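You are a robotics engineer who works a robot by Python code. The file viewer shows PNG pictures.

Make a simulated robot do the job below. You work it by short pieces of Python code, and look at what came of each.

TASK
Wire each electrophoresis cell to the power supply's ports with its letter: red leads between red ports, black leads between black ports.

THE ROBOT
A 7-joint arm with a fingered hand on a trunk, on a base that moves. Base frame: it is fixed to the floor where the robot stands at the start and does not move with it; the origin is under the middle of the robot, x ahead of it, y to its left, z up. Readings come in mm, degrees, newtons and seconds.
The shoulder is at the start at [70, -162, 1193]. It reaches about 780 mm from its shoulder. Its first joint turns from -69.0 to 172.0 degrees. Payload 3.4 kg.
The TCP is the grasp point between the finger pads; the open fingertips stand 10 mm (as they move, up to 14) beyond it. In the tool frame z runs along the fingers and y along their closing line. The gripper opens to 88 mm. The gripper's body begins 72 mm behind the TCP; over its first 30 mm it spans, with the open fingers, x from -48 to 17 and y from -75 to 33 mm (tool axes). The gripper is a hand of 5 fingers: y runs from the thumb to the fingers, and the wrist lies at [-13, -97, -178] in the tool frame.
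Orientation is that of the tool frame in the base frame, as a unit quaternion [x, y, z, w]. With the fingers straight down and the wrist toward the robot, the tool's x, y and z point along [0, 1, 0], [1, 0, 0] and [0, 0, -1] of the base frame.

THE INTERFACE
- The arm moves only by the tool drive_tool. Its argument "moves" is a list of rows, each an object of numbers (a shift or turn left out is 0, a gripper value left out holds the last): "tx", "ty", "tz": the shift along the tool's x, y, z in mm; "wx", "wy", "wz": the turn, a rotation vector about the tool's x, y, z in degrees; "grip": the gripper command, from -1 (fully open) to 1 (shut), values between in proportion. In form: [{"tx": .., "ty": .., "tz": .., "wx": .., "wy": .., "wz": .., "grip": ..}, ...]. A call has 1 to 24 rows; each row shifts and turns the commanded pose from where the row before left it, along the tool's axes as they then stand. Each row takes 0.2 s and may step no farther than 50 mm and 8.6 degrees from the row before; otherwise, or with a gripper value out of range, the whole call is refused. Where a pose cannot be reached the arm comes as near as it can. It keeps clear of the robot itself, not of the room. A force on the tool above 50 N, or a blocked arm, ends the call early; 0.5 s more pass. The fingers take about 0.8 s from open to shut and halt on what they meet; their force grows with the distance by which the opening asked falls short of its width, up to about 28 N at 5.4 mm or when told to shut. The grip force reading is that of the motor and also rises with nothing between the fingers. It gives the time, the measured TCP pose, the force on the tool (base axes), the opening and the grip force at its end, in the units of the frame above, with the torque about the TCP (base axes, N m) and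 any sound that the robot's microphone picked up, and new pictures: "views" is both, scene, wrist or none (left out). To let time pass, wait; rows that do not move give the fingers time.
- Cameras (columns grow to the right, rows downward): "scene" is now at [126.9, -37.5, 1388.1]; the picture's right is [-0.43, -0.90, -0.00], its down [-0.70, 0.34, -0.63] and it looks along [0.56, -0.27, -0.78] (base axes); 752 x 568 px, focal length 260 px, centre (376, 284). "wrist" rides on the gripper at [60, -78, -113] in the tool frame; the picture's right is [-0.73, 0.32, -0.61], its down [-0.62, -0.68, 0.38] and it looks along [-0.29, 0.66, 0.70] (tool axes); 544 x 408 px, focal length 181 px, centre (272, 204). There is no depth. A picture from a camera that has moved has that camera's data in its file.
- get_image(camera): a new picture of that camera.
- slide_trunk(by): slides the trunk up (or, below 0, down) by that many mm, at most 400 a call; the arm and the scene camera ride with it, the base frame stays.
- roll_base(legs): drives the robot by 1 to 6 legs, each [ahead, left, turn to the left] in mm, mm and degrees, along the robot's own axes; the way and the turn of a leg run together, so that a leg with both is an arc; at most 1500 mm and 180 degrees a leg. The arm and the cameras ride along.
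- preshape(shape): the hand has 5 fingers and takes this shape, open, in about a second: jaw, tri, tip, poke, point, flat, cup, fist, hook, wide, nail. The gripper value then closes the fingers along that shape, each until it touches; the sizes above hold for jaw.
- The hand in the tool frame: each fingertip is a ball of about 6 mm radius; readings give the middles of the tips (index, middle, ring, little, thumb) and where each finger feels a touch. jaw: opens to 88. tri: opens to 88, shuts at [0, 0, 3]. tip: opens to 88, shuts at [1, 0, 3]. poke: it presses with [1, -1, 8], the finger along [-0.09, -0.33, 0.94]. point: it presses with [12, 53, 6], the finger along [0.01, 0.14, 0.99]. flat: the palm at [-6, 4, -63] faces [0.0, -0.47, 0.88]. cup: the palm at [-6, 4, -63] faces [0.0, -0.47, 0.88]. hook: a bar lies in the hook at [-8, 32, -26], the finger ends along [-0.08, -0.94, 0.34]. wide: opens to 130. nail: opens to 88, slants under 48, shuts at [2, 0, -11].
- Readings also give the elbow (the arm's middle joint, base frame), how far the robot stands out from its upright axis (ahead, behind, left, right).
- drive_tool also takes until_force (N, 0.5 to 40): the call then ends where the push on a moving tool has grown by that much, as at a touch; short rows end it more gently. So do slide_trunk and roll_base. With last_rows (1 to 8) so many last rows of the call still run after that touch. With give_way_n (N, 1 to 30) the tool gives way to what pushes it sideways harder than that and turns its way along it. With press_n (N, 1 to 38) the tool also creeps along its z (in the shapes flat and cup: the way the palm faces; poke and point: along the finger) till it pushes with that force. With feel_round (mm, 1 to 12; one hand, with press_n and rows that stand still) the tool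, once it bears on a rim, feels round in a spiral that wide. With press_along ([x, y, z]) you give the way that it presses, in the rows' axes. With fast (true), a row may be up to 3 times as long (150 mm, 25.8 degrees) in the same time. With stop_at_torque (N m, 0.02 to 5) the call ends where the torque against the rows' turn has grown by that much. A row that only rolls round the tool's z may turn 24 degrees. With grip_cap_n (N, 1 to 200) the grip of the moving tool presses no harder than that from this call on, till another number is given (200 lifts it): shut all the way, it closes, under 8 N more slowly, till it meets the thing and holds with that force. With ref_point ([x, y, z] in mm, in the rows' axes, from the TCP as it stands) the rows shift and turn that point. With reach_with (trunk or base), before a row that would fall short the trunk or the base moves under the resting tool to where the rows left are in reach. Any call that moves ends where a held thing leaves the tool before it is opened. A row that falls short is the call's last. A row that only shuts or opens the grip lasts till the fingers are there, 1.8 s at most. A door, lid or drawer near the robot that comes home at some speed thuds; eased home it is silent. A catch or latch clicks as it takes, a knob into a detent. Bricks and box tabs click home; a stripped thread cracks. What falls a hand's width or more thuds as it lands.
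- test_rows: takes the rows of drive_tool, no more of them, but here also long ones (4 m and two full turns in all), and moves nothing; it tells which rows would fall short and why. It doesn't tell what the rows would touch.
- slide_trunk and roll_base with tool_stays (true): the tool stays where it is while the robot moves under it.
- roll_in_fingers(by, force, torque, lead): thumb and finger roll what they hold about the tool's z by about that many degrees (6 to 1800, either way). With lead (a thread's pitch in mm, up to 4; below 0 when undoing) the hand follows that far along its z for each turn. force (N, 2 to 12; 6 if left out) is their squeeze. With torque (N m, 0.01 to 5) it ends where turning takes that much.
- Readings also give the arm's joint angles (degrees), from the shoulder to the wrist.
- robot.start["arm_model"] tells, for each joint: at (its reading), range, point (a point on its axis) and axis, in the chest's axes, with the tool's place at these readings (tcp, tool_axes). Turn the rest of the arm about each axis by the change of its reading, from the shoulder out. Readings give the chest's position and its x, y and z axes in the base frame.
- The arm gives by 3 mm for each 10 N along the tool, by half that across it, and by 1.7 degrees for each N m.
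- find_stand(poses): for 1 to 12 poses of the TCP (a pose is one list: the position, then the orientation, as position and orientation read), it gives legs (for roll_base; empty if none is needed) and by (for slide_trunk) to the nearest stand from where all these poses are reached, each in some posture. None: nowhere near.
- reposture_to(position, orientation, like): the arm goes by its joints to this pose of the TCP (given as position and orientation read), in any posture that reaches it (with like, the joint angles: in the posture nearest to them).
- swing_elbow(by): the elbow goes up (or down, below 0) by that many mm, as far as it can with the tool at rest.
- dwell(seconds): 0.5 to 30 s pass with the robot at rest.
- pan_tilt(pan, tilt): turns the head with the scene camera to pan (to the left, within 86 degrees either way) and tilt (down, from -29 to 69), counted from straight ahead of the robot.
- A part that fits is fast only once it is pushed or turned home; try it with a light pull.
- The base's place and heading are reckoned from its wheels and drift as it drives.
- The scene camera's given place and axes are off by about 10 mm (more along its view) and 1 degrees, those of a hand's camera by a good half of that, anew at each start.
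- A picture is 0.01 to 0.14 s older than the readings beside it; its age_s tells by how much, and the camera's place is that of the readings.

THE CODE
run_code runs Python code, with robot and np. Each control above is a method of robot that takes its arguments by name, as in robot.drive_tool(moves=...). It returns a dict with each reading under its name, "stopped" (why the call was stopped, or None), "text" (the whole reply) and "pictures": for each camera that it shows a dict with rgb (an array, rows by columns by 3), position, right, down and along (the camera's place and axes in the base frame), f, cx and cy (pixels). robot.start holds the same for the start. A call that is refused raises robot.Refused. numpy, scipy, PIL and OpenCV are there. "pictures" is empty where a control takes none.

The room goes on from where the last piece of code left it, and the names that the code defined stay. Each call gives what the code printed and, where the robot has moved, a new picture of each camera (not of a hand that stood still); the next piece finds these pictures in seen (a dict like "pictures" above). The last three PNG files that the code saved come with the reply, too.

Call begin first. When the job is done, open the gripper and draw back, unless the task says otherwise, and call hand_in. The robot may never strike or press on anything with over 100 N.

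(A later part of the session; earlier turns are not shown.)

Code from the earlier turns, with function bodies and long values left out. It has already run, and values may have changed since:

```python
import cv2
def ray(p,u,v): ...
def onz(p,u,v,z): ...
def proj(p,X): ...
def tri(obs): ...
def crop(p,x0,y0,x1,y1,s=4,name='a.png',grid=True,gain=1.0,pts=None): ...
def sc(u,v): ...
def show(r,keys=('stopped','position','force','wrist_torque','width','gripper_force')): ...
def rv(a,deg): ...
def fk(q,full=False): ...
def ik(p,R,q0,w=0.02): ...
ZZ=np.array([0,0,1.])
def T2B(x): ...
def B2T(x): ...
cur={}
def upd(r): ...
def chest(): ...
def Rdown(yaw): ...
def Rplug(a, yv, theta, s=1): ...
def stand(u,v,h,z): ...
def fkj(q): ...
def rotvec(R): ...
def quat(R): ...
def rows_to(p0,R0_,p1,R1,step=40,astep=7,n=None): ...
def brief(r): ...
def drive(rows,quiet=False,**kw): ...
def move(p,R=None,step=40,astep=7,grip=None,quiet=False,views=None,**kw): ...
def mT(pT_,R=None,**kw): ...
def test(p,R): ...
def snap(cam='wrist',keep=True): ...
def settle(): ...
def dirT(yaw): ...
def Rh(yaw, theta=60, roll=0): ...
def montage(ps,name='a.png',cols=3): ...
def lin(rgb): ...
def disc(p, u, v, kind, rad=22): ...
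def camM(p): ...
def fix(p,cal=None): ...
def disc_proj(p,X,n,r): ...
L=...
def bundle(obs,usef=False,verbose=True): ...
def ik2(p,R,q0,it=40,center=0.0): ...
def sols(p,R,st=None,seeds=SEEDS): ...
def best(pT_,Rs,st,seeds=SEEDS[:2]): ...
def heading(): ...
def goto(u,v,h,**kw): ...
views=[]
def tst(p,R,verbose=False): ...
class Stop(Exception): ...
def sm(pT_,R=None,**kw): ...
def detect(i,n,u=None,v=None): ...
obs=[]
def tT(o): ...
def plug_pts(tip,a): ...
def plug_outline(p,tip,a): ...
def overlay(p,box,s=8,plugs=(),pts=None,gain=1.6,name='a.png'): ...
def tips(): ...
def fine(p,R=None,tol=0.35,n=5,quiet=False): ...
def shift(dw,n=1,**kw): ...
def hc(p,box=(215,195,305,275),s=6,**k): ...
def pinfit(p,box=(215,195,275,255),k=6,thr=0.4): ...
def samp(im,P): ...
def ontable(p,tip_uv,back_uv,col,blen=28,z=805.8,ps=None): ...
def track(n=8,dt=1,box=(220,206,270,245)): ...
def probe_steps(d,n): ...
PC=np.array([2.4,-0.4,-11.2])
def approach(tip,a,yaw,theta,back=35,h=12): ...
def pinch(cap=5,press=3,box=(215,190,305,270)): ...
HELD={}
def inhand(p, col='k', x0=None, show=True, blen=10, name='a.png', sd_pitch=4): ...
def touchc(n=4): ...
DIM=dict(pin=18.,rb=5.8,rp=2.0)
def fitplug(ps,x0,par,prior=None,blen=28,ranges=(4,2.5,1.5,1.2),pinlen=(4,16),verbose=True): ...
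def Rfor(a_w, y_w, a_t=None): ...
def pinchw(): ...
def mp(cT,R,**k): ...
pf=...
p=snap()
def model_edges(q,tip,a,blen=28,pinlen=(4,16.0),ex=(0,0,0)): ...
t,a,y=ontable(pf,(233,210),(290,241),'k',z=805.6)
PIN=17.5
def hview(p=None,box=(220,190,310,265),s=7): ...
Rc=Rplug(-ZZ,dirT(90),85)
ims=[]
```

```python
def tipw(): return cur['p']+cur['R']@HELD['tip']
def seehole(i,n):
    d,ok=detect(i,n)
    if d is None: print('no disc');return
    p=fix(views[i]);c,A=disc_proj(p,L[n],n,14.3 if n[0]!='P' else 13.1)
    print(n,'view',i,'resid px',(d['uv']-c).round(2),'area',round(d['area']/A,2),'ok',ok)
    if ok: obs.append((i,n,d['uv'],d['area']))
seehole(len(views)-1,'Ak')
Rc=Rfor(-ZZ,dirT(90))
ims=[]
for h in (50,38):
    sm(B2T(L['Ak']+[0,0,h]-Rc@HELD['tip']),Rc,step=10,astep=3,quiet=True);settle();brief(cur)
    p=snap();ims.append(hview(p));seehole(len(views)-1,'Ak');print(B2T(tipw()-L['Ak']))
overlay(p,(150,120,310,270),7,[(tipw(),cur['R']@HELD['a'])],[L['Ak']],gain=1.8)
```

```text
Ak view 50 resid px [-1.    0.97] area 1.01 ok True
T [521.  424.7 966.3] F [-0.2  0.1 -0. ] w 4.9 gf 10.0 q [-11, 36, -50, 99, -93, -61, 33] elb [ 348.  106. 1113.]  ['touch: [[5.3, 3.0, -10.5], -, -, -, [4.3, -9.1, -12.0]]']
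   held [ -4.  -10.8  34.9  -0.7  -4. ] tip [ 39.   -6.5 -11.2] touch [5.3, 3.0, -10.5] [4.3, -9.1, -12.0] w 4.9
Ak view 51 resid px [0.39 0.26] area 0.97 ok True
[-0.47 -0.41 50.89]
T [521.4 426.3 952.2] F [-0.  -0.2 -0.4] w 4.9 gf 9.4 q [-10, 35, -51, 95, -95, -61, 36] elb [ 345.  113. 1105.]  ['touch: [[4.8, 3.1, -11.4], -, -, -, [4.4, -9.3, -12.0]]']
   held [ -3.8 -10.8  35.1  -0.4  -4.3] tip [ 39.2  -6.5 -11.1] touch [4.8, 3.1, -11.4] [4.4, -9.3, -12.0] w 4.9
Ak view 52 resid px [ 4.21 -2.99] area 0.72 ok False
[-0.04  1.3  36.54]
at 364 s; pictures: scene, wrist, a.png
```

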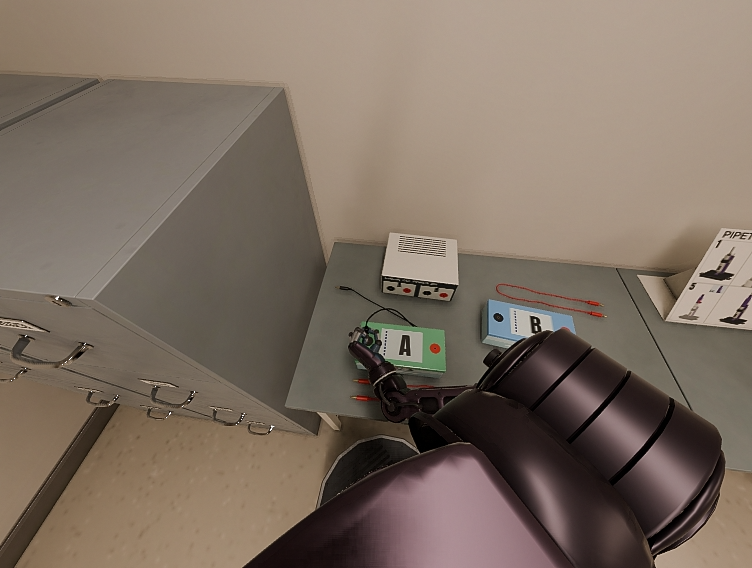

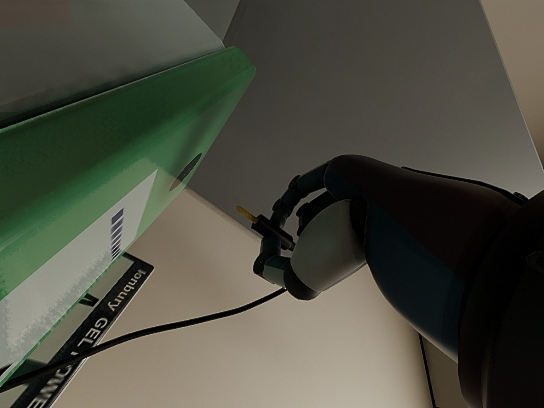

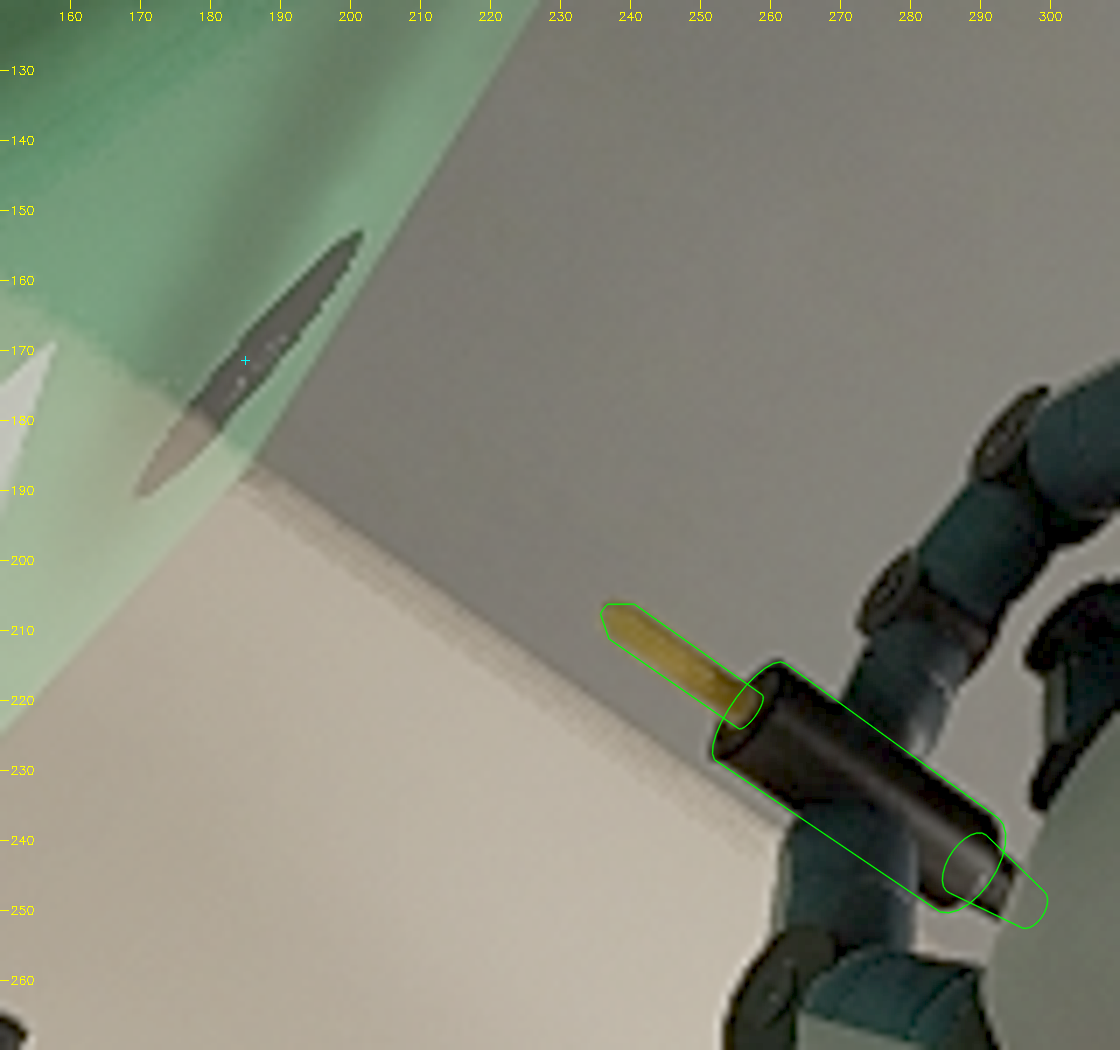

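```python
def patch_shift(p0,p1,box):
    x0,y0,x1,y1=box
    a=cv2.cvtColor(p0['rgb'],cv2.COLOR_RGB2GRAY).astype(np.float32);b=cv2.cvtColor(p1['rgb'],cv2.COLOR_RGB2GRAY).astype(np.float32)
    W=np.array([[1,0,x0],[0,1,y0]],np.float32)
    _,W=cv2.findTransformECC(a[y0:y1,x0:x1],b,W,cv2.MOTION_TRANSLATION,(3,100,1e-5),None,3)
    return W[:,2]-[x0,y0]
p0=snap(keep=False);c0=proj(fix(p0),L['Ak']);acc=np.zeros(3)
for d in [(0,0,0.5)]*3+[(0.3,-0.4,0)]*3+[(-0.3,0.4,0)]*3:
    shift(T2B(d),quiet=True);drive([{}],quiet=True);acc+=T2B(d);p1=snap(keep=False)
    q0=fix(p0);print('cmd',(proj(q0,L['Ak']-acc)-c0).round(2),'read',(proj(fix(p1),L['Ak'])-c0).round(2),'seen',patch_shift(p0,p1,(175,145,208,177)).round(2))
```

```text
cmd [-0.77 -0.57] read [-0.    0.01] seen [-0.08 -0.07]
cmd [-1.54 -1.13] read [-1.98 -3.01] seen [-1.42 -0.86]
cmd [-2.32 -1.7 ] read [-1.25 -1.81] seen [-2.53 -1.53]
cmd [-1.75 -2.37] read [-1.02 -2.06] seen [-0.9  -3.46]
cmd [-1.19 -3.04] read [-1.01 -2.07] seen [-0.93 -3.42]
cmd [-0.63 -3.71] read [ 1.02 -4.86] seen [ 0.6  -5.16]
Traceback (most recent call last):
  File "code56", line 11, in <module>
    q0=fix(p0);print('cmd',(proj(q0,L['Ak']-acc)-c0).round(2),'read',(proj(fix(p1),L['Ak'])-c0).round(2),'seen',patch_shift(p0,p1,(175,145,208,177)).round(2))
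                                                                                                                ~~~~~~~~~~~^^^^^^^^^^^^^^^^^^^^^^^^^
  File "code56", line 6, in patch_shift
    _,W=cv2.findTransformECC(a[y0:y1,x0:x1],b,W,cv2.MOTION_TRANSLATION,(3,100,1e-5),None,3)
        ~~~~~~~~~~~~~~~~~~~~^^^^^^^^^^^^^^^^^^^^^^^^^^^^^^^^^^^^^^^^^^^^^^^^^^^^^^^^^^^^^^^
cv2.error: OpenCV(4.12.0) /io/opencv/modules/video/src/ecc.cpp:589: error: (-7:Iterations do not converge) The algorithm stopped before its convergence. The correlation is going to be minimized. Images may be uncorrelated or non-overlapped in function 'findTransformECC'
at 369 s; pictures: scene, wrist
```

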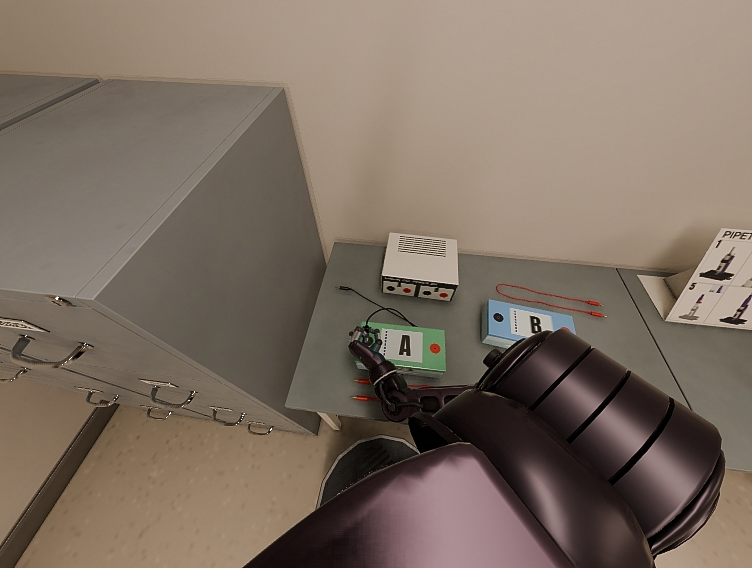

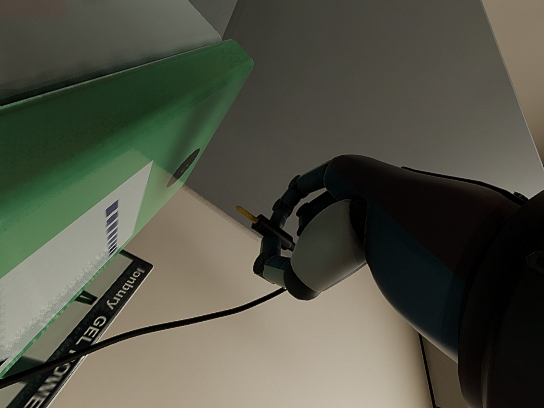

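```python
def lat(n,ax):
    e=tipw()-L[n];return e-ax*(e@ax),-(e@ax)   # sideways error, height over the face
def hover(n,ax,h,off=np.zeros(3),tol=0.7,nmax=4,verbose=True):
    for i in range(nmax):
        inhand(snap(keep=False),col=HELD.get('col','k'),sd_pitch=6,blen=0,show=False)
        e,hh=lat(n,ax);e=e-off
        if verbose: print('  hover',B2T(e).round(1),round(hh,1),HELD['x'].round(1))
        if np.linalg.norm(e)<tol and abs(hh-h)<2: break
        d=-e*(0.8 if np.linalg.norm(e)<2.5 else 1)+ax*(hh-h)
        shift(d,max(1,int(np.linalg.norm(d)/8)+1),quiet=True);drive([{}],quiet=True)
ax=-ZZ
hover('Ak',ax,15);hover('Ak',ax,4)
a1_=hview()
r=shift(ax*10,10,until_force=1.5);r=settle();brief(r);print(lat('Ak',ax))
p=snap();a2_=hview(p);montage([a1_,a2_],cols=2)
```

```text
hover [ 1.2 -0.9  0. ] 39.4 [ -4.1 -10.7  33.8  -0.7  -4.6]
  hover [-1.2  1.   0. ] 13.6 [ -3.8 -10.8  35.1  -0.8  -5.3]
  hover [-1.  -2.5  0. ] 15.5 [ -2.7 -11.5  35.3  -2.   -9.1]
  hover [ 0.2 -0.1  0. ] 16.0 [ -3.6 -11.   34.   -2.   -5.9]
  hover [ 0.2 -0.1  0. ] 16.0 [ -3.6 -10.9  34.   -2.   -5.9]
  hover [-0.1  3.6  0. ] 4.9 [ -2.3 -11.6  32.9  -2.5  -4.5]
  hover [ 1.7 -1.4  0. ] 3.1 [ -3.7 -11.   34.3   0.4  -4.7]
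  hover [ 1.2 -1.3  0. ] 2.8 [ -4.2 -10.8  36.2  -0.9  -4.4]
   held [ -3.6 -11.   34.3  -3.1  -5.1] tip [ 38.3  -6.7 -12.9] touch [4.9, 2.9, -11.7] [5.6, -8.6, -12.0] w 4.8
T [520.8 425.6 915.4] F [-0.7  0.7  0.7] w 4.8 gf 10.1 q [-7, 31, -53, 84, -99, -63, 44] elb [ 339.  131. 1094.] stopped in row 6: the force on the tool changed by as much as was asked; the commanded pose now lies on the row's line, as far along as the tool got ['touch: [[5.7, 3.5, -10.9], -, -, -, [4.1, -9.9, -10.6]]', "stopped in row 6: the force on the tool changed by as much as was asked; the commanded pose now lies on the row's line, as far along as the tool got"]
T [520.3 425.5 915.4] F [-0.4  0.2  0.7] w 4.8 gf 9.7 q [-7, 31, -53, 84, -99, -63, 44] elb [ 341.  131. 1095.]  ['touch: [[5.4, 2.6, -10.3], -, -, -, [3.5, -8.4, -11.1]]']
(array([-2.45,  1.47,  0.  ]), np.float64(0.6100242890115624))
   held [ -3.7 -10.9  34.5  -3.3  -3.8] tip [ 38.6  -6.  -12.9] touch [5.4, 2.6, -10.3] [3.5, -8.4, -11.1] w 4.8
at 380 s; pictures: scene, wrist, a.png
```

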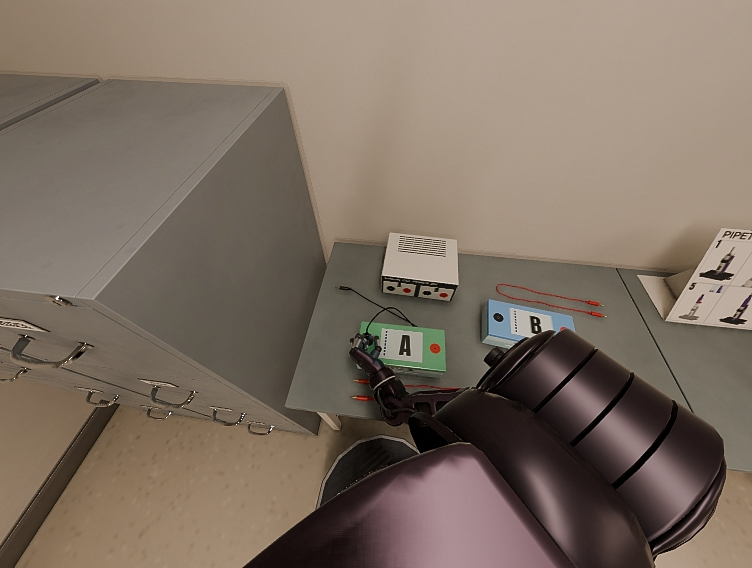

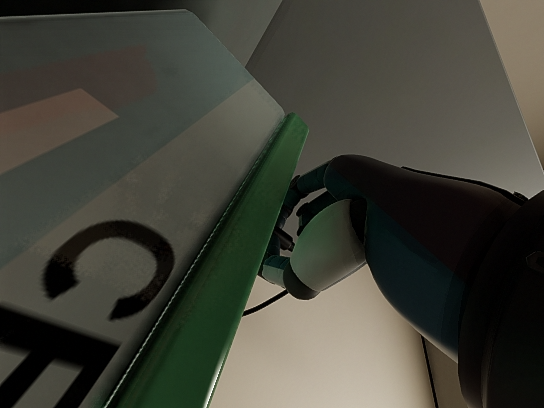

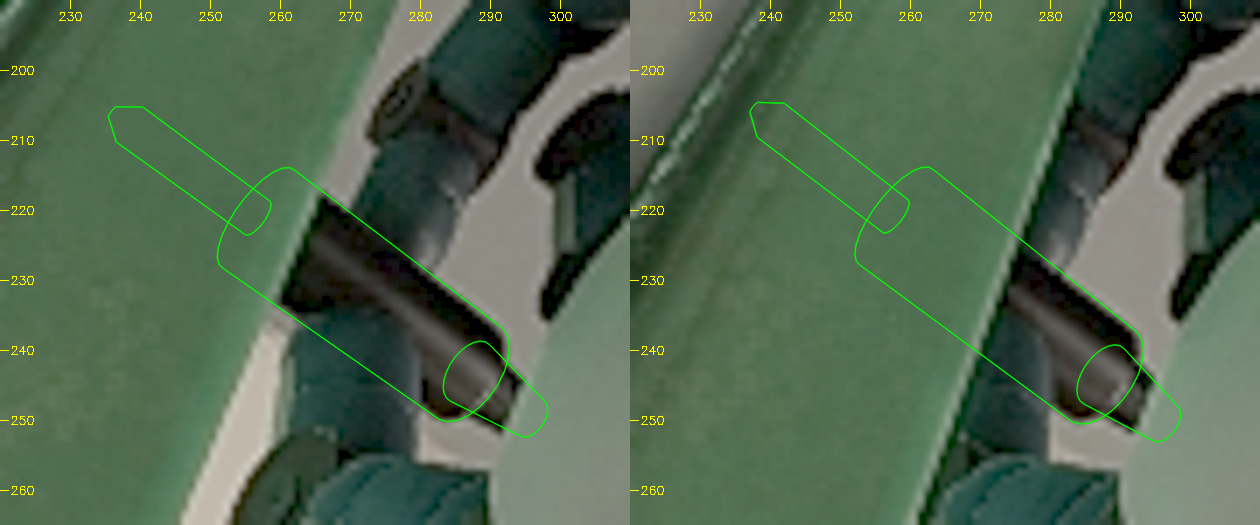

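```python
inhand(views[52],x0=[-3.8,-10.8,35.1,-0.4,-4.3],blen=0,show=False);print(HELD['x'],HELD['tip'])
e,hh=lat('Ak',ax);print(B2T(e),hh)
def probe(n,ax,off,F=3.0,lift=3.5,depth=9):
    e,hh=lat(n,ax)
    shift(-ax*max(0,lift-hh),1,quiet=True)
    for i in range(3):
        e,hh=lat(n,ax);d=off-e
        if np.linalg.norm(d)<0.8: break
        shift(d*0.8,1,quiet=True)
    e0,h0=lat(n,ax)
    r=shift(ax*depth,int(depth),until_force=F,quiet=True);st=r['stopped'];e1,h1=lat(n,ax);r=settle();e,hh=lat(n,ax)
    print('aim',B2T(off).round(1),'from',B2T(e0).round(1),round(h0,1),'at',B2T(e).round(1),'h',round(h1,1),round(hh,1),'F',B2T(r['mean force']).round(1),(st or '')[:18],'w',r['width'])
    return (h1+hh)/2
h=probe('Ak',ax,np.zeros(3))
p=snap();overlay(p,(220,170,330,290),7,gain=2)
```

```text
[ -3.81 -10.86  35.17  -0.33  -4.32] [ 39.27  -6.46 -11.06]
[-1.04  0.55  0.  ] -0.3259848271767396
aim [0. 0. 0.] from [0.3 0.2 0. ] 2.6 at [-0.7  1.4  0. ] h -5.2 -5.4 F [-0.1  0.2  2.3]  w 5.2
at 384 s; pictures: scene, wrist, a.png
```

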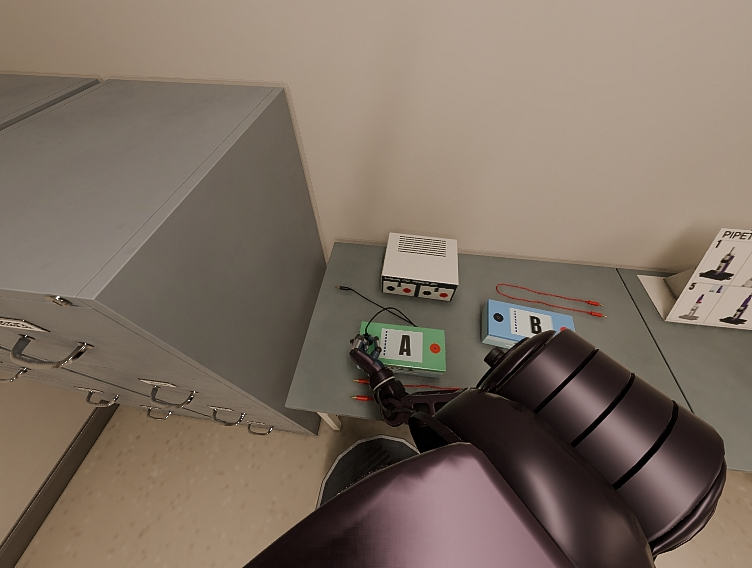

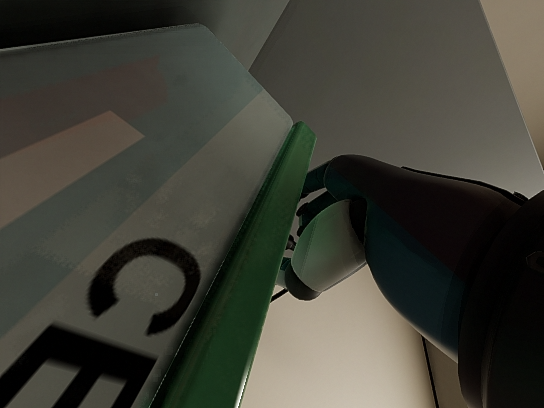

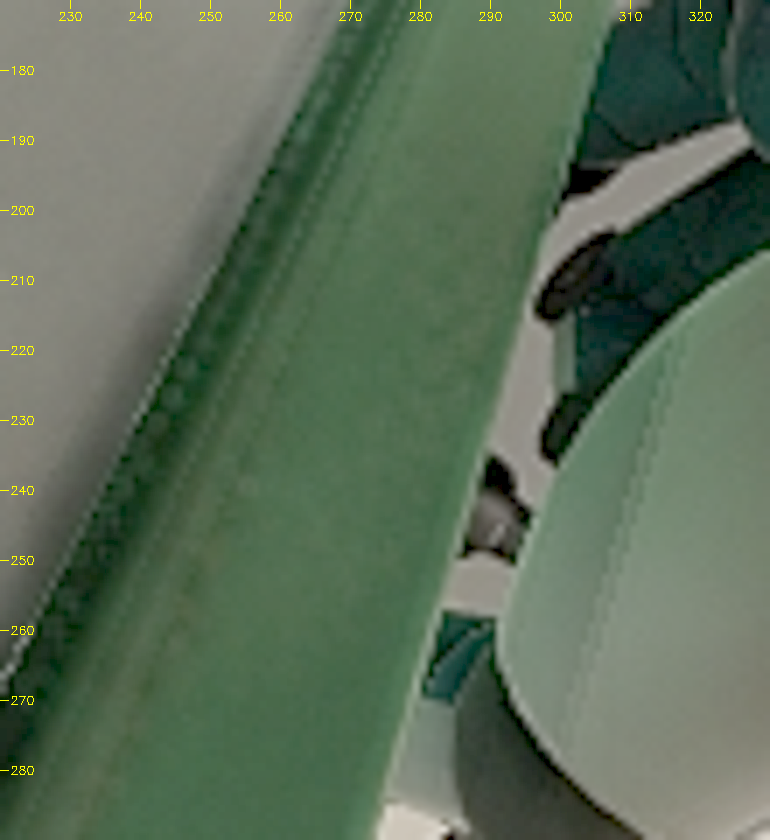

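```python
def push(n,ax,steps=5,d=2.5,F=12,box=(260,205,330,275),fmax=14):
    ims=[]
    for i in range(steps):
        r=shift(ax*d,3,until_force=F,quiet=True);st=r['stopped'];hd=r.get('heard');r=settle();e,hh=lat(n,ax)
        print('at',B2T(e).round(1),'h',round(hh,1),'F',B2T(r['mean force']).round(1),'tq',(cur['R'].T@r['wrist_torque']).round(2),(st or '')[:18],hd or '',r.get('heard') or '','w',r['width'],r['gripper_force'],r.get('touch'))
        ims.append(overlay(snap(keep=False),box,6,gain=2,name=None))
        if -np.array(r['mean force'])@ax>fmax or r['width']<1: break
    montage(ims,cols=3)
push('Ak',ax,4)
```

```text
at [0.6 0.6 0. ] h -6.5 F [0.2 0.4 3.3] tq [ 0.01  0.04 -0.02]    w 5.2 9.8 [[4.9, 3.6, -11.4], None, None, None, [2.4, -9.7, -11.4]]
at [-0.3 -0.1  0. ] h -8.5 F [ 0.1 -0.4  2.4] tq [-0.    0.   -0.02]    w 5.3 10.0 [[4.9, 2.3, -11.6], None, None, None, [5.0, -9.3, -12.2]]
at [-0.5  1.7  0. ] h -11.5 F [ 0.7 -1.5  4.7] tq [-0.07  0.08 -0.  ]    w 5.3 10.0 [[4.3, 3.7, -11.2], None, None, None, [4.3, -8.7, -12.4]]
at [1.2 1.4 0. ] h -13.2 F [ 0.1 -1.6  7.1] tq [-0.03  0.06 -0.01]    w 5.1 10.3 [[5.3, 2.4, -11.0], None, None, None, [3.2, -8.7, -12.2]]
at 390 s; pictures: scene, wrist, a.png
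```

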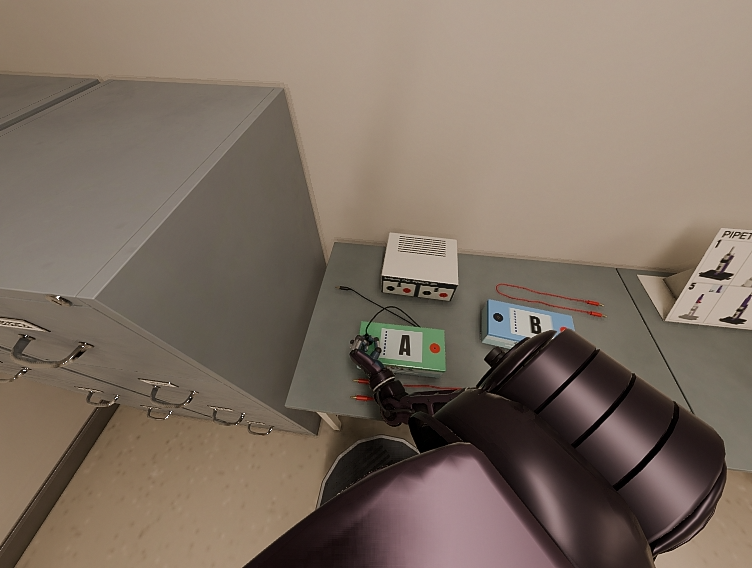

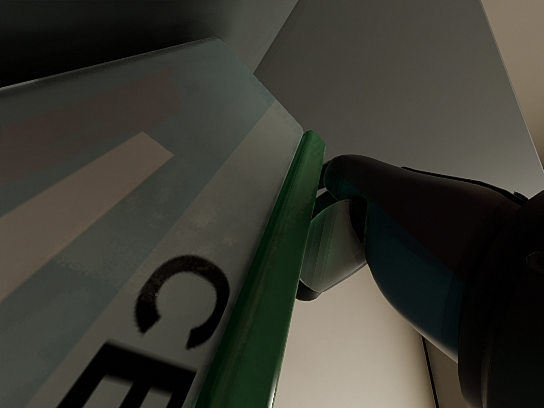

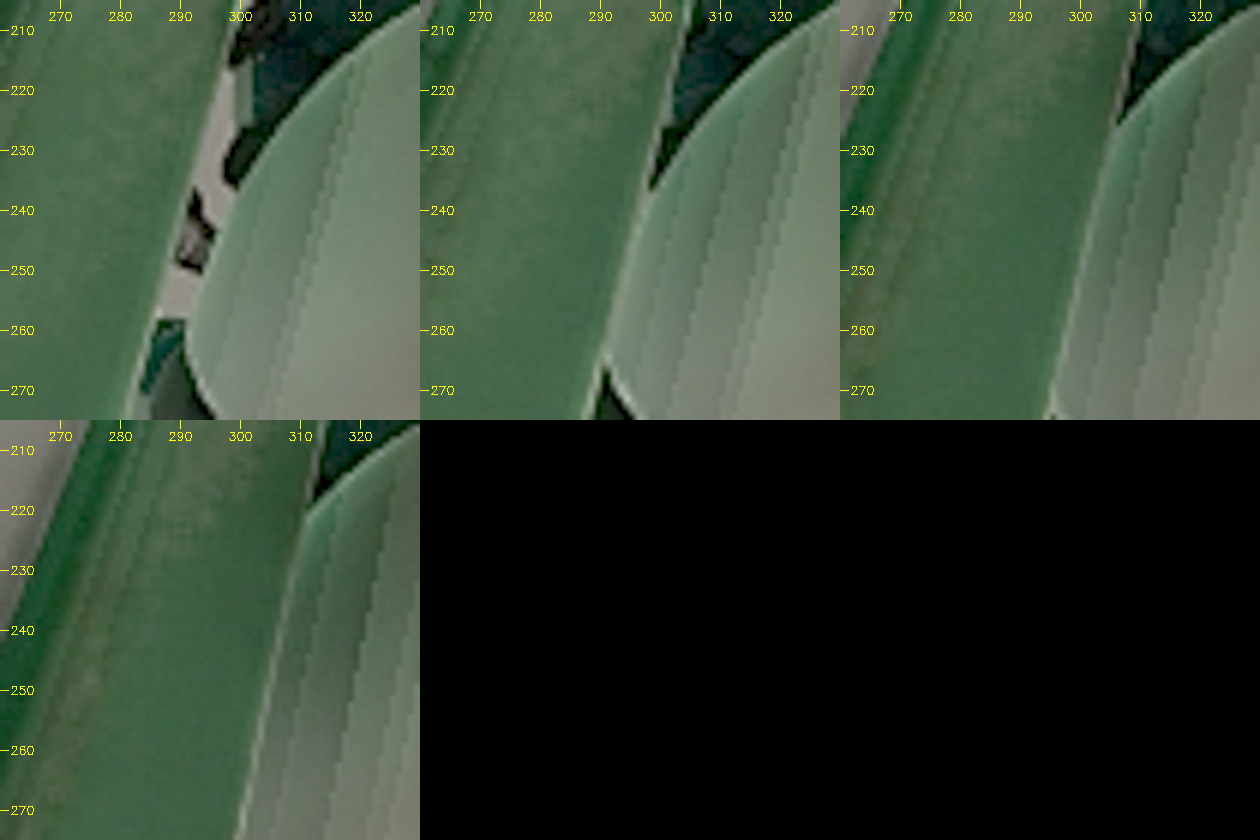

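```python
drive([{'grip':1},{}],grip_cap_n=18)
push('Ak',ax,5,d=2.0,F=8,fmax=15)
```

```text
T [521.4 425.5 902.9] F [ 0.  -1.7  6.1] w 4.3 gf 17.9 q [-6, 30, -53, 79, -101, -63, 46] elb [ 338.  142. 1089.]  ['touch: [[3.0, 2.0, -11.4], -, -, -, [3.0, -8.6, -12.5]]']
at [-0.3  1.2  0. ] h -14.4 F [ 1.  -2.4 10.2] tq [-0.06  0.1  -0.06]    w 4.1 18.5 [[2.7, 1.9, -11.1], None, None, None, [1.5, -8.4, -11.8]]
at [ 1.  -0.2  0. ] h -17.7 F [-0.1 -1.5  7.7] tq [-0.02  0.11 -0.04]    w 4.2 17.9 [[2.9, 3.7, -11.7], None, None, None, [2.9, -9.3, -12.0]]
at [-0.3 -0.1  0. ] h -19.3 F [-0.  -2.   9.1] tq [-0.03  0.23 -0.11]  snap  w 4.1 18.1 [[2.2, 3.1, -10.9], None, None, None, [1.9, -9.5, -11.7]]
at [ 0.3 -1.3  0. ] h -20.3 F [-0.7 -3.3 14.3] tq [-0.07  0.49 -0.18]    w 3.6 17.8 [[3.3, 2.8, -11.0], None, None, None, [1.0, -8.3, -12.4]]
at [-0.3  1.2  0. ] h -20.8 F [-0.7 -4.2 18.7] tq [-0.11  0.8  -0.22]    w 3.6 18.0 [[3.3, 2.9, -10.9], None, None, None, [1.0, -9.1, -12.3]]
at 397 s; pictures: scene, wrist, a.png
```

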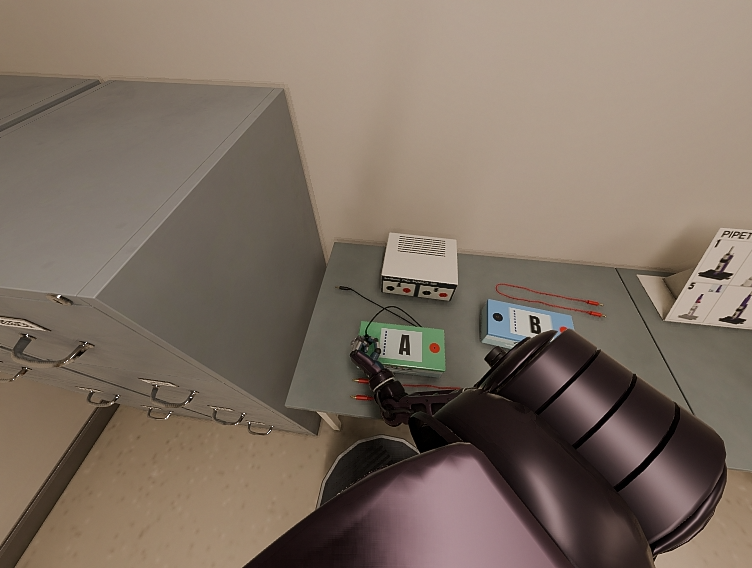

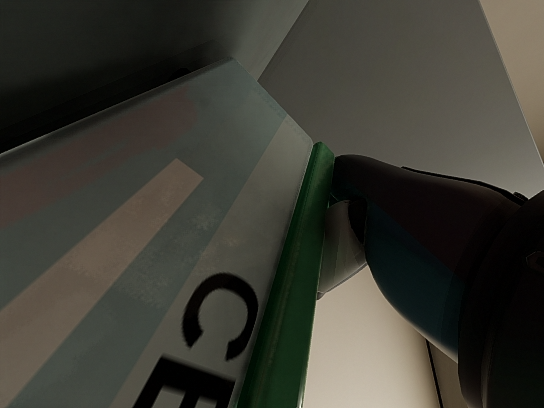

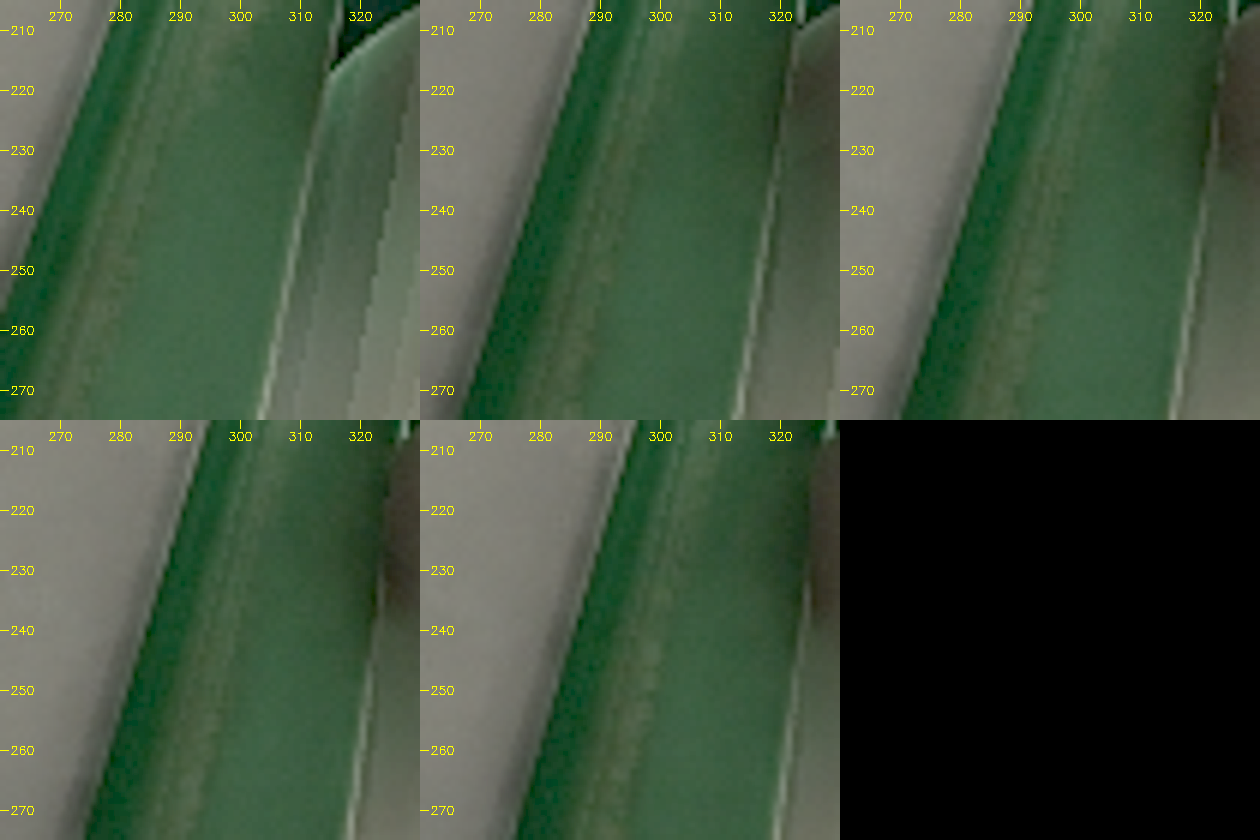

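```python
def unload(n,ax,pull=1.5):
    for i in range(12):
        r=settle();f=-np.array(r['mean force'])@ax;print('  h',round(lat(n,ax)[1],1),'F',B2T(r['mean force']).round(1),r.get('heard') or '')
        if f<-pull: break
        shift(-ax*float(np.clip((f+pull+1)*0.25,0.7,2.5)),1,quiet=True)
unload('Ak',ax)
shift(ax*0.7,1,quiet=True)
r=drive([{'grip':0.8},{'grip':0.6},{'grip':0.4},{}])
r=shift(-ax*6-cur['R'][:,2]*8,2)
r=shift(-ax*20-cur['R'][:,2]*12,3);settle()
r=shift(-ax*22,2);settle()
p=snap();overlay(p,(150,120,310,270),7,[(L['Ak']+ax*PIN,ax)],gain=1.8)
```

```text
h -20.8 F [-0.6 -4.3 18.7] 
  h -20.2 F [-0.1 -2.5 11.2] 
  h -19.7 F [-0.1 -2.2  6.7] 
  h -19.4 F [ 0.4 -2.7 -0.8] 
  h -19.4 F [-0.1 -2.5 -2.2] 
T [521.3 426.7 898.5] F [-0.2 -1.1 -0.6] w 27.9 gf 0.0 q [-6, 29, -54, 77, -102, -64, 48] elb [ 338.  143. 1088.]  ['touch: [-, -, -, -, [18.3, -25.1, -69.6]]']
T [513.5 427.1 901.9] F [-0.2 -0.1  0. ] w 27.0 gf 0.0 q [-7, 29, -54, 79, -102, -64, 46] elb [ 333.  141. 1091.]  
T [499.7 424.7 922.5] F [-0.7  0.6  0.3] w 27.1 gf 0.1 q [-10, 31, -53, 87, -100, -64, 40] elb [ 329.  126. 1095.]  
T [500.6 425.3 943.8] F [ 0.2 -0.2  0.2] w 27.1 gf 0.0 q [-11, 33, -52, 94, -98, -63, 36] elb [ 328.  113. 1101.]
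at 408 s; pictures: scene, wrist, a.png
```

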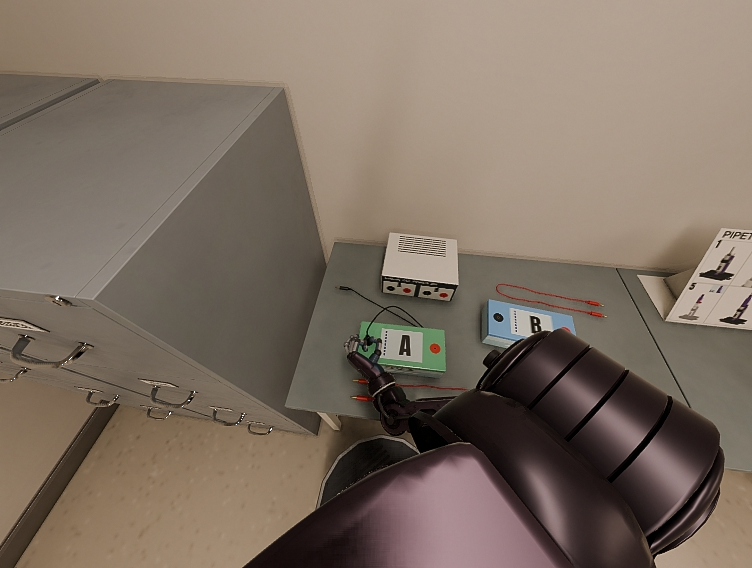

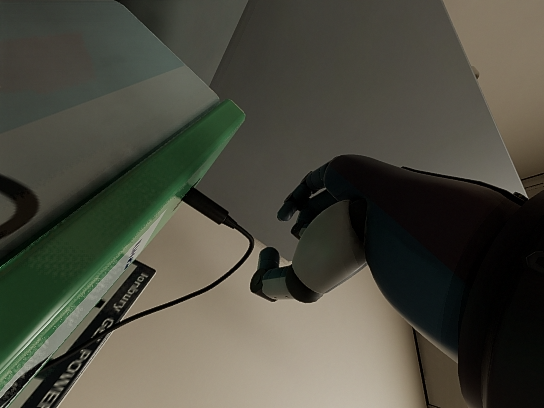

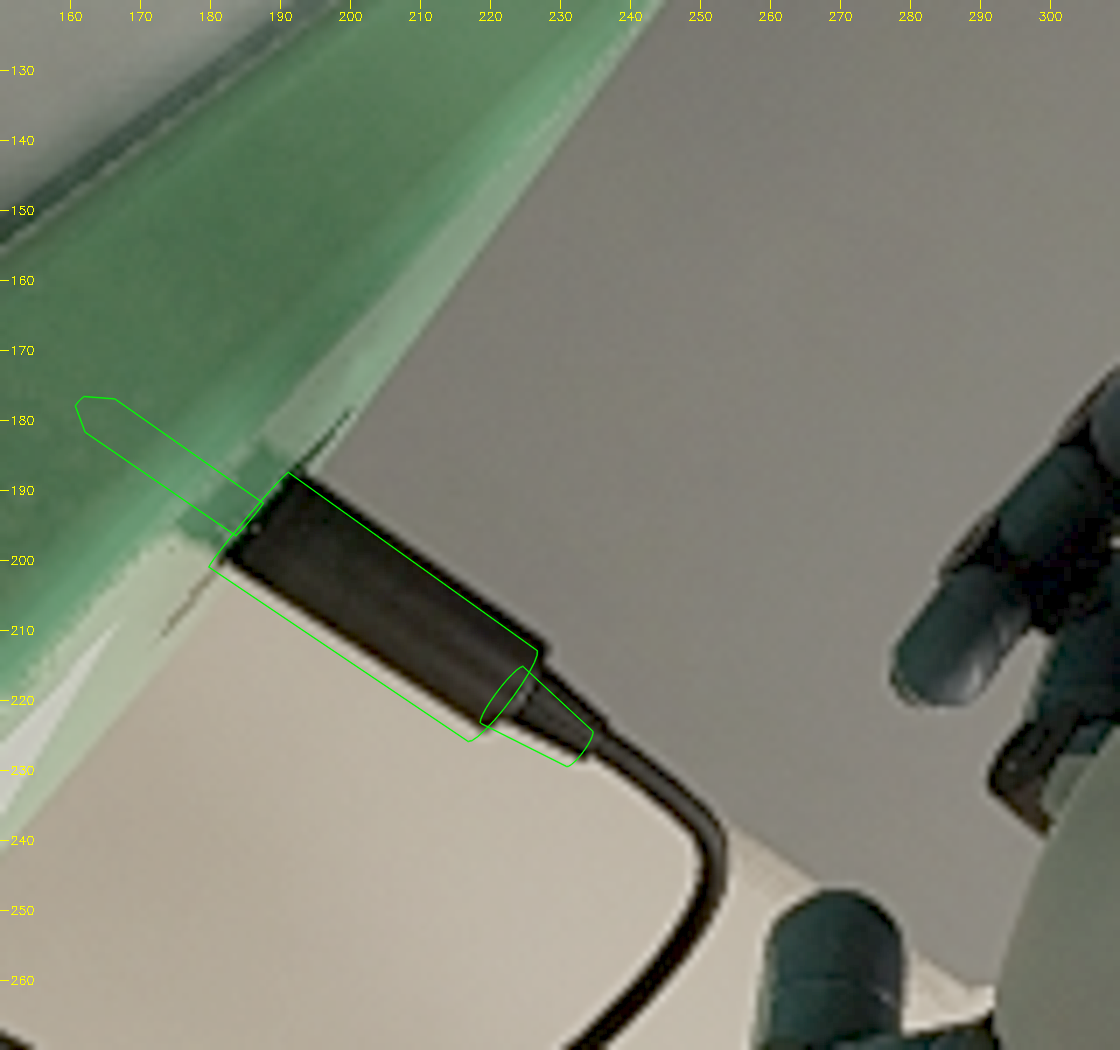

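```python
try:
    sm((500,425,1020));sm((580,450,1020),Rplug(dirT(130)-1.0*ZZ,dirT(45),80));sm((690,480,930),Rh(80,80));settle()
except Stop: pass
p=snap();crop(p,100,120,340,320,5,'a.png',gain=1.8)
```

```text
T [ 500.1  429.4 1020.3] F [ 0.3  0.1 -0.2] w 27.1 gf 0.1 q [-15, 38, -47, 114, -89, -60, 20] elb [ 338.   90. 1121.]  
   err [0.1 4.4 0.3] [-0.1 -0.   0.1]
T [ 580.3  447.  1020.8] F [ 0.5 -0.9  0. ] w 27.1 gf 0.0 q [0, 4, -8, 120, -30, -81, -8] elb [ 296.  260. 1064.]  
   err [ 0.3 -3.   0.8] [-0.1 -0.   0.3]
T [692.1 478.2 930.9] F [-0.1  0.  -0.1] w 27.1 gf 0.1 q [19, 2, 11, 81, -20, -66, 47] elb [ 363.  320. 1086.]  
   err [ 2.1 -1.8  0.9] [-0.   0.  -0.2]
at 416 s; pictures: scene, wrist, a.png
```

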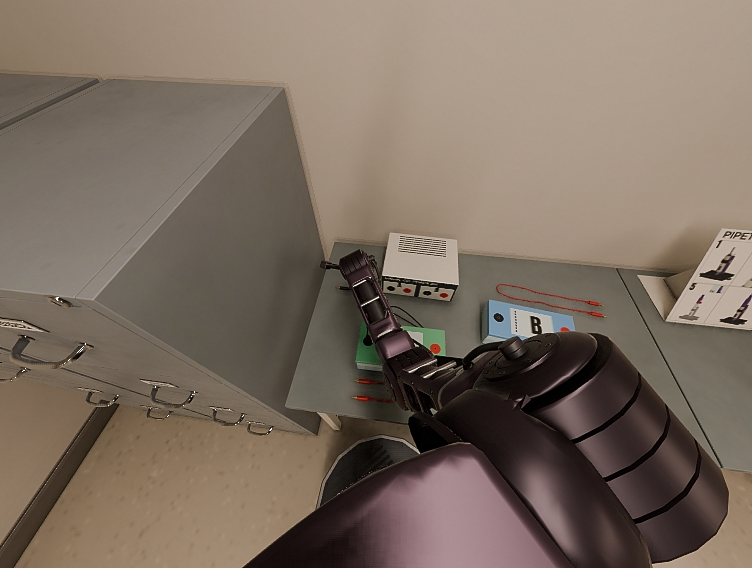

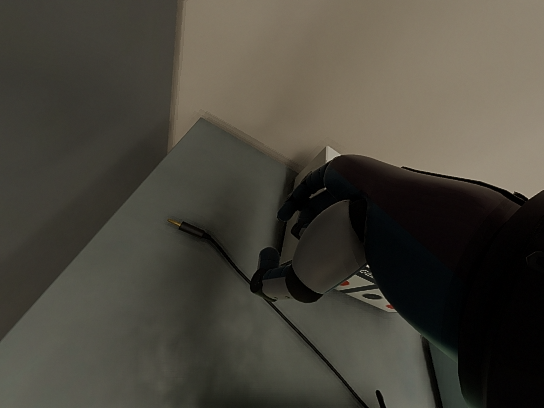

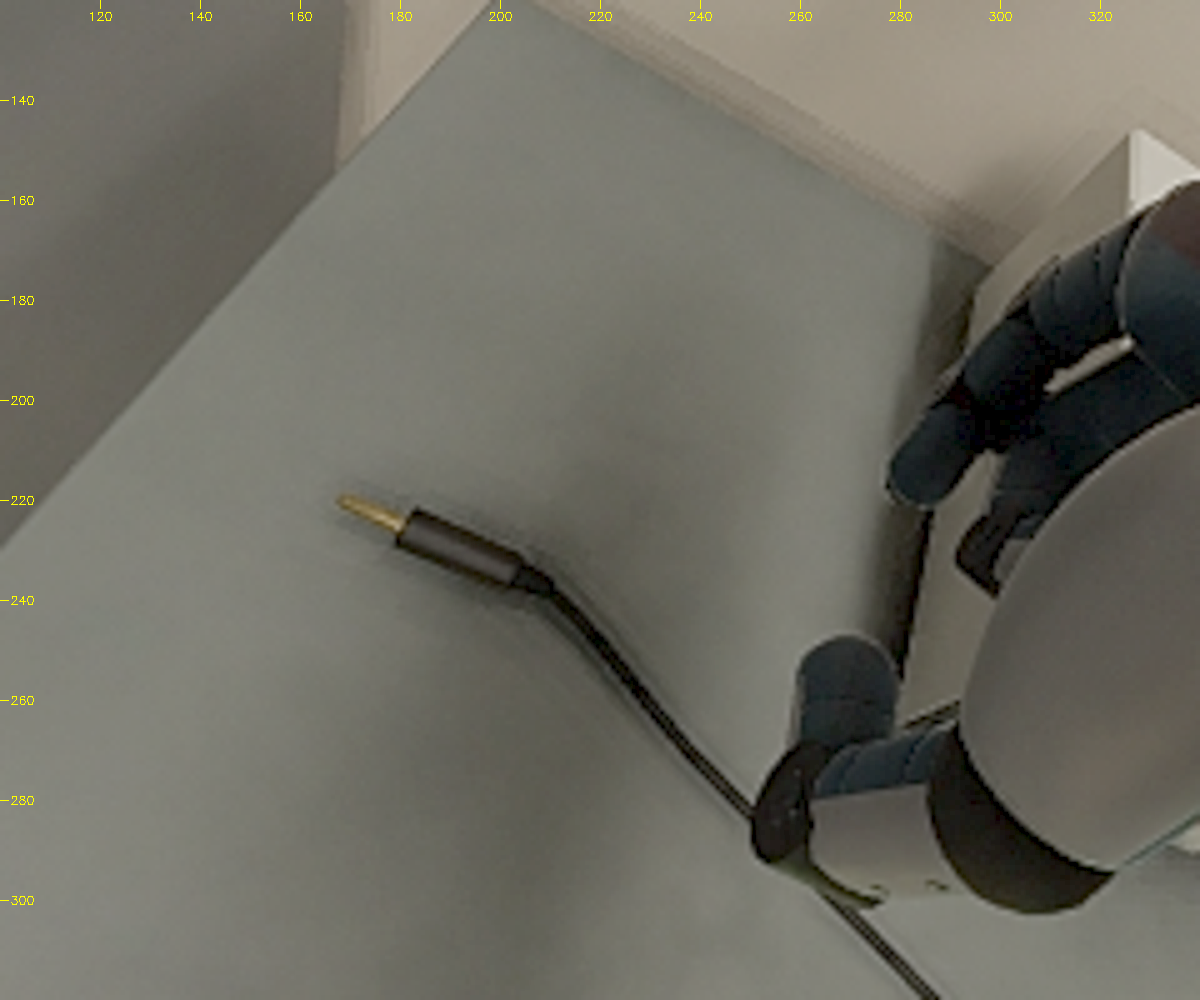

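```python
tF,aF,yF=ontable(p,(167,219.3),(210,237.5),'k',z=805.6)
def segd(P,A,B):
    t=np.clip((P-A)@(B-A)/((B-A)@(B-A)),0,1);return np.linalg.norm(A+t*(B-A)-P)
def armpts(q,st=None):
    c,C=st if st is not None else chest();a,b,P,A=fkj(np.array(q,float));return C@P[3]+c,C@P[5]+c
def predict(p,R,dz=0,q0=None):
    c,C=chest();c=c+[0,0,dz]
    q,e,P=ik2(C.T@(p-c),C.T@R,np.array(cur['joint angles']) if q0 is None else q0)
    el,wr=armpts(q,(c,C));return q.round(0),round(e,1),B2T(el).round(0),B2T(wr).round(0),[round(segd(L[n]+[0,0,45],el,wr)) for n in ('Ak','Ar','Bk','Br')]
Rp=Rh(yF,88);tg=tF-aF*36.5-Rp@PC
for dz in (0,-40,-80): print(dz,predict(tg,Rp,dz))
print(tst(tg,Rp)['text'])
```

```text
fit med px 0.1 n [56] dims [-0.13  0.26 -0.29]
plug tip [726.89 569.89] yaw 87.2
0 (array([  43.,    6.,   52.,    2., -101.,  -27.,   84.]), np.float64(83.4), array([ 463.,  356., 1161.]), array([599., 460., 963.]), [101, 222, 399, 568])
-40 (array([ 50.,   5.,  33.,   2., -74., -28.,  75.]), np.float64(14.0), array([ 475.,  385., 1153.]), array([625., 504., 973.]), [135, 255, 428, 591])
-80 (array([ 37.,   3.,   5.,  40., -29., -49.,  53.]), np.float64(0.0), array([ 428.,  372., 1061.]), array([628., 517., 971.]), [99, 209, 406, 561])
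would fall short: row 4 (row 4: the arm is stretched; short by 34.0 mm and 2.0 degrees; the last pose is in reach with the trunk moved by -150.0 mm; with reach_with the robot looks for a place from which the rows are in reach)
fingertips at the last pose, as now bent (base frame): [[898.0, 168.0, 806.0], [873.0, 171.0, 836.0], [865.0, 159.0, 843.0], [859.0, 151.0, 847.0], [864.0, 187.0, 807.0]]
at 416 s; pictures: scene, wrist
```

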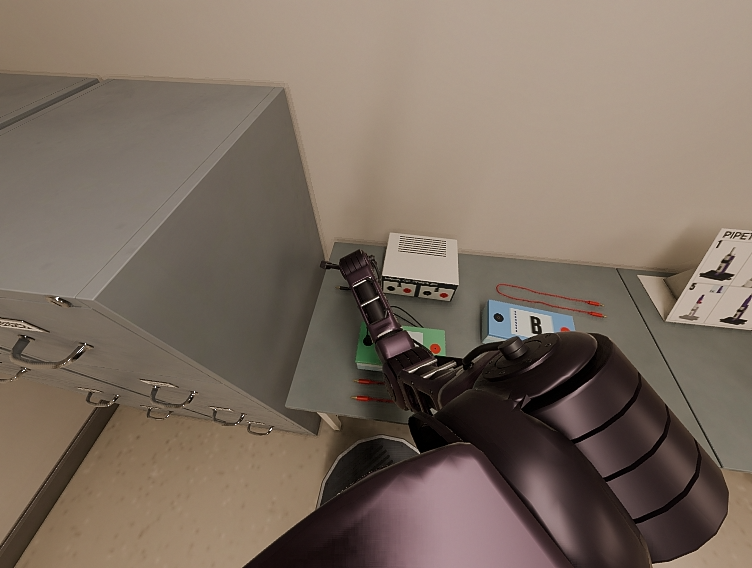

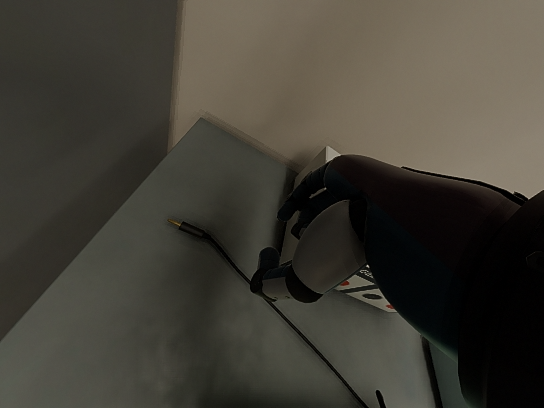

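```python
sm((690,470,980),Rh(70,80))
r=upd(robot.slide_trunk(by=-90,tool_stays=True));brief(r)
AP=dirT(-2.0)
def Rpsu(roll=-45,a_t=None): return Rfor(AP,rv(AP,-roll)@np.cross(AP,ZZ),a_t)
Rq=Rpsu(-45,np.array([1,0,0.]))
for h,dz in ((50,60),(50,0),(-18,0)):
    pp=L['PAk']-AP*h+[0,0,dz]-Rq@np.array([39,-4,-11.]);print(B2T(pp),predict(pp,Rq),tst(pp,Rq)['text'][:150])
```

```text
T [690.2 469.1 980.8] F [-0.5  0.3 -0.1] w 27.1 gf 0.1 q [21, -1, 13, 90, -27, -78, 50] elb [ 361.  339. 1092.]  
   err [ 0.2 -0.9  0.8] [0.3 0.3 0. ]
T [691.  470.4 980.8] F [0.6 0.2 0.2] w 27.1 gf 0.0 q [29, -13, 26, 98, -37, -81, 33] elb [ 349.  401. 1059.]  ['out of reach, approached as far as the arm can: row 1']
[631.7  381.6  890.11] (array([ 61., -17.,  99.,  94., -54., -81.,  49.]), np.float64(0.2), array([ 414.,  472., 1162.]), array([ 617.,  325., 1084.]), [198, 214, 322, 494]) would fall short: row 1, 2, 3, 4, 5, 6, 7, 8, 9, 10, 11, 12 (row 1: the arm would meet the robot's body; short by 6.0 mm and 4.0 degrees; another post
[631.7  381.6  830.11] (array([ 46., -15.,  87.,  83., -41., -81.,  60.]), np.float64(1.4), array([ 390.,  434., 1100.]), array([ 617.,  325., 1024.]), [144, 171, 296, 478]) would fall short: row 1, 2, 3, 4, 5, 6, 7, 8 (row 1: the arm would meet the robot's body; short by 5.0 mm and 2.0 degrees; another posture of the arm 
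[699.65 379.23 830.11] (array([ 44.,  -1.,  74.,  62., -35., -81.,  73.]), np.float64(1.7), array([ 438.,  379., 1094.]), array([ 685.,  323., 1024.]), [161, 186, 299, 482]) every row is in reach
fingertips at the last pose, as now bent (base frame): [[785.0, 30.0, 824.0], [776.0, 29.0, 861.0], [762.0, 32.0, 868.0], [752.0
at 418 s; pictures: scene, wrist
```

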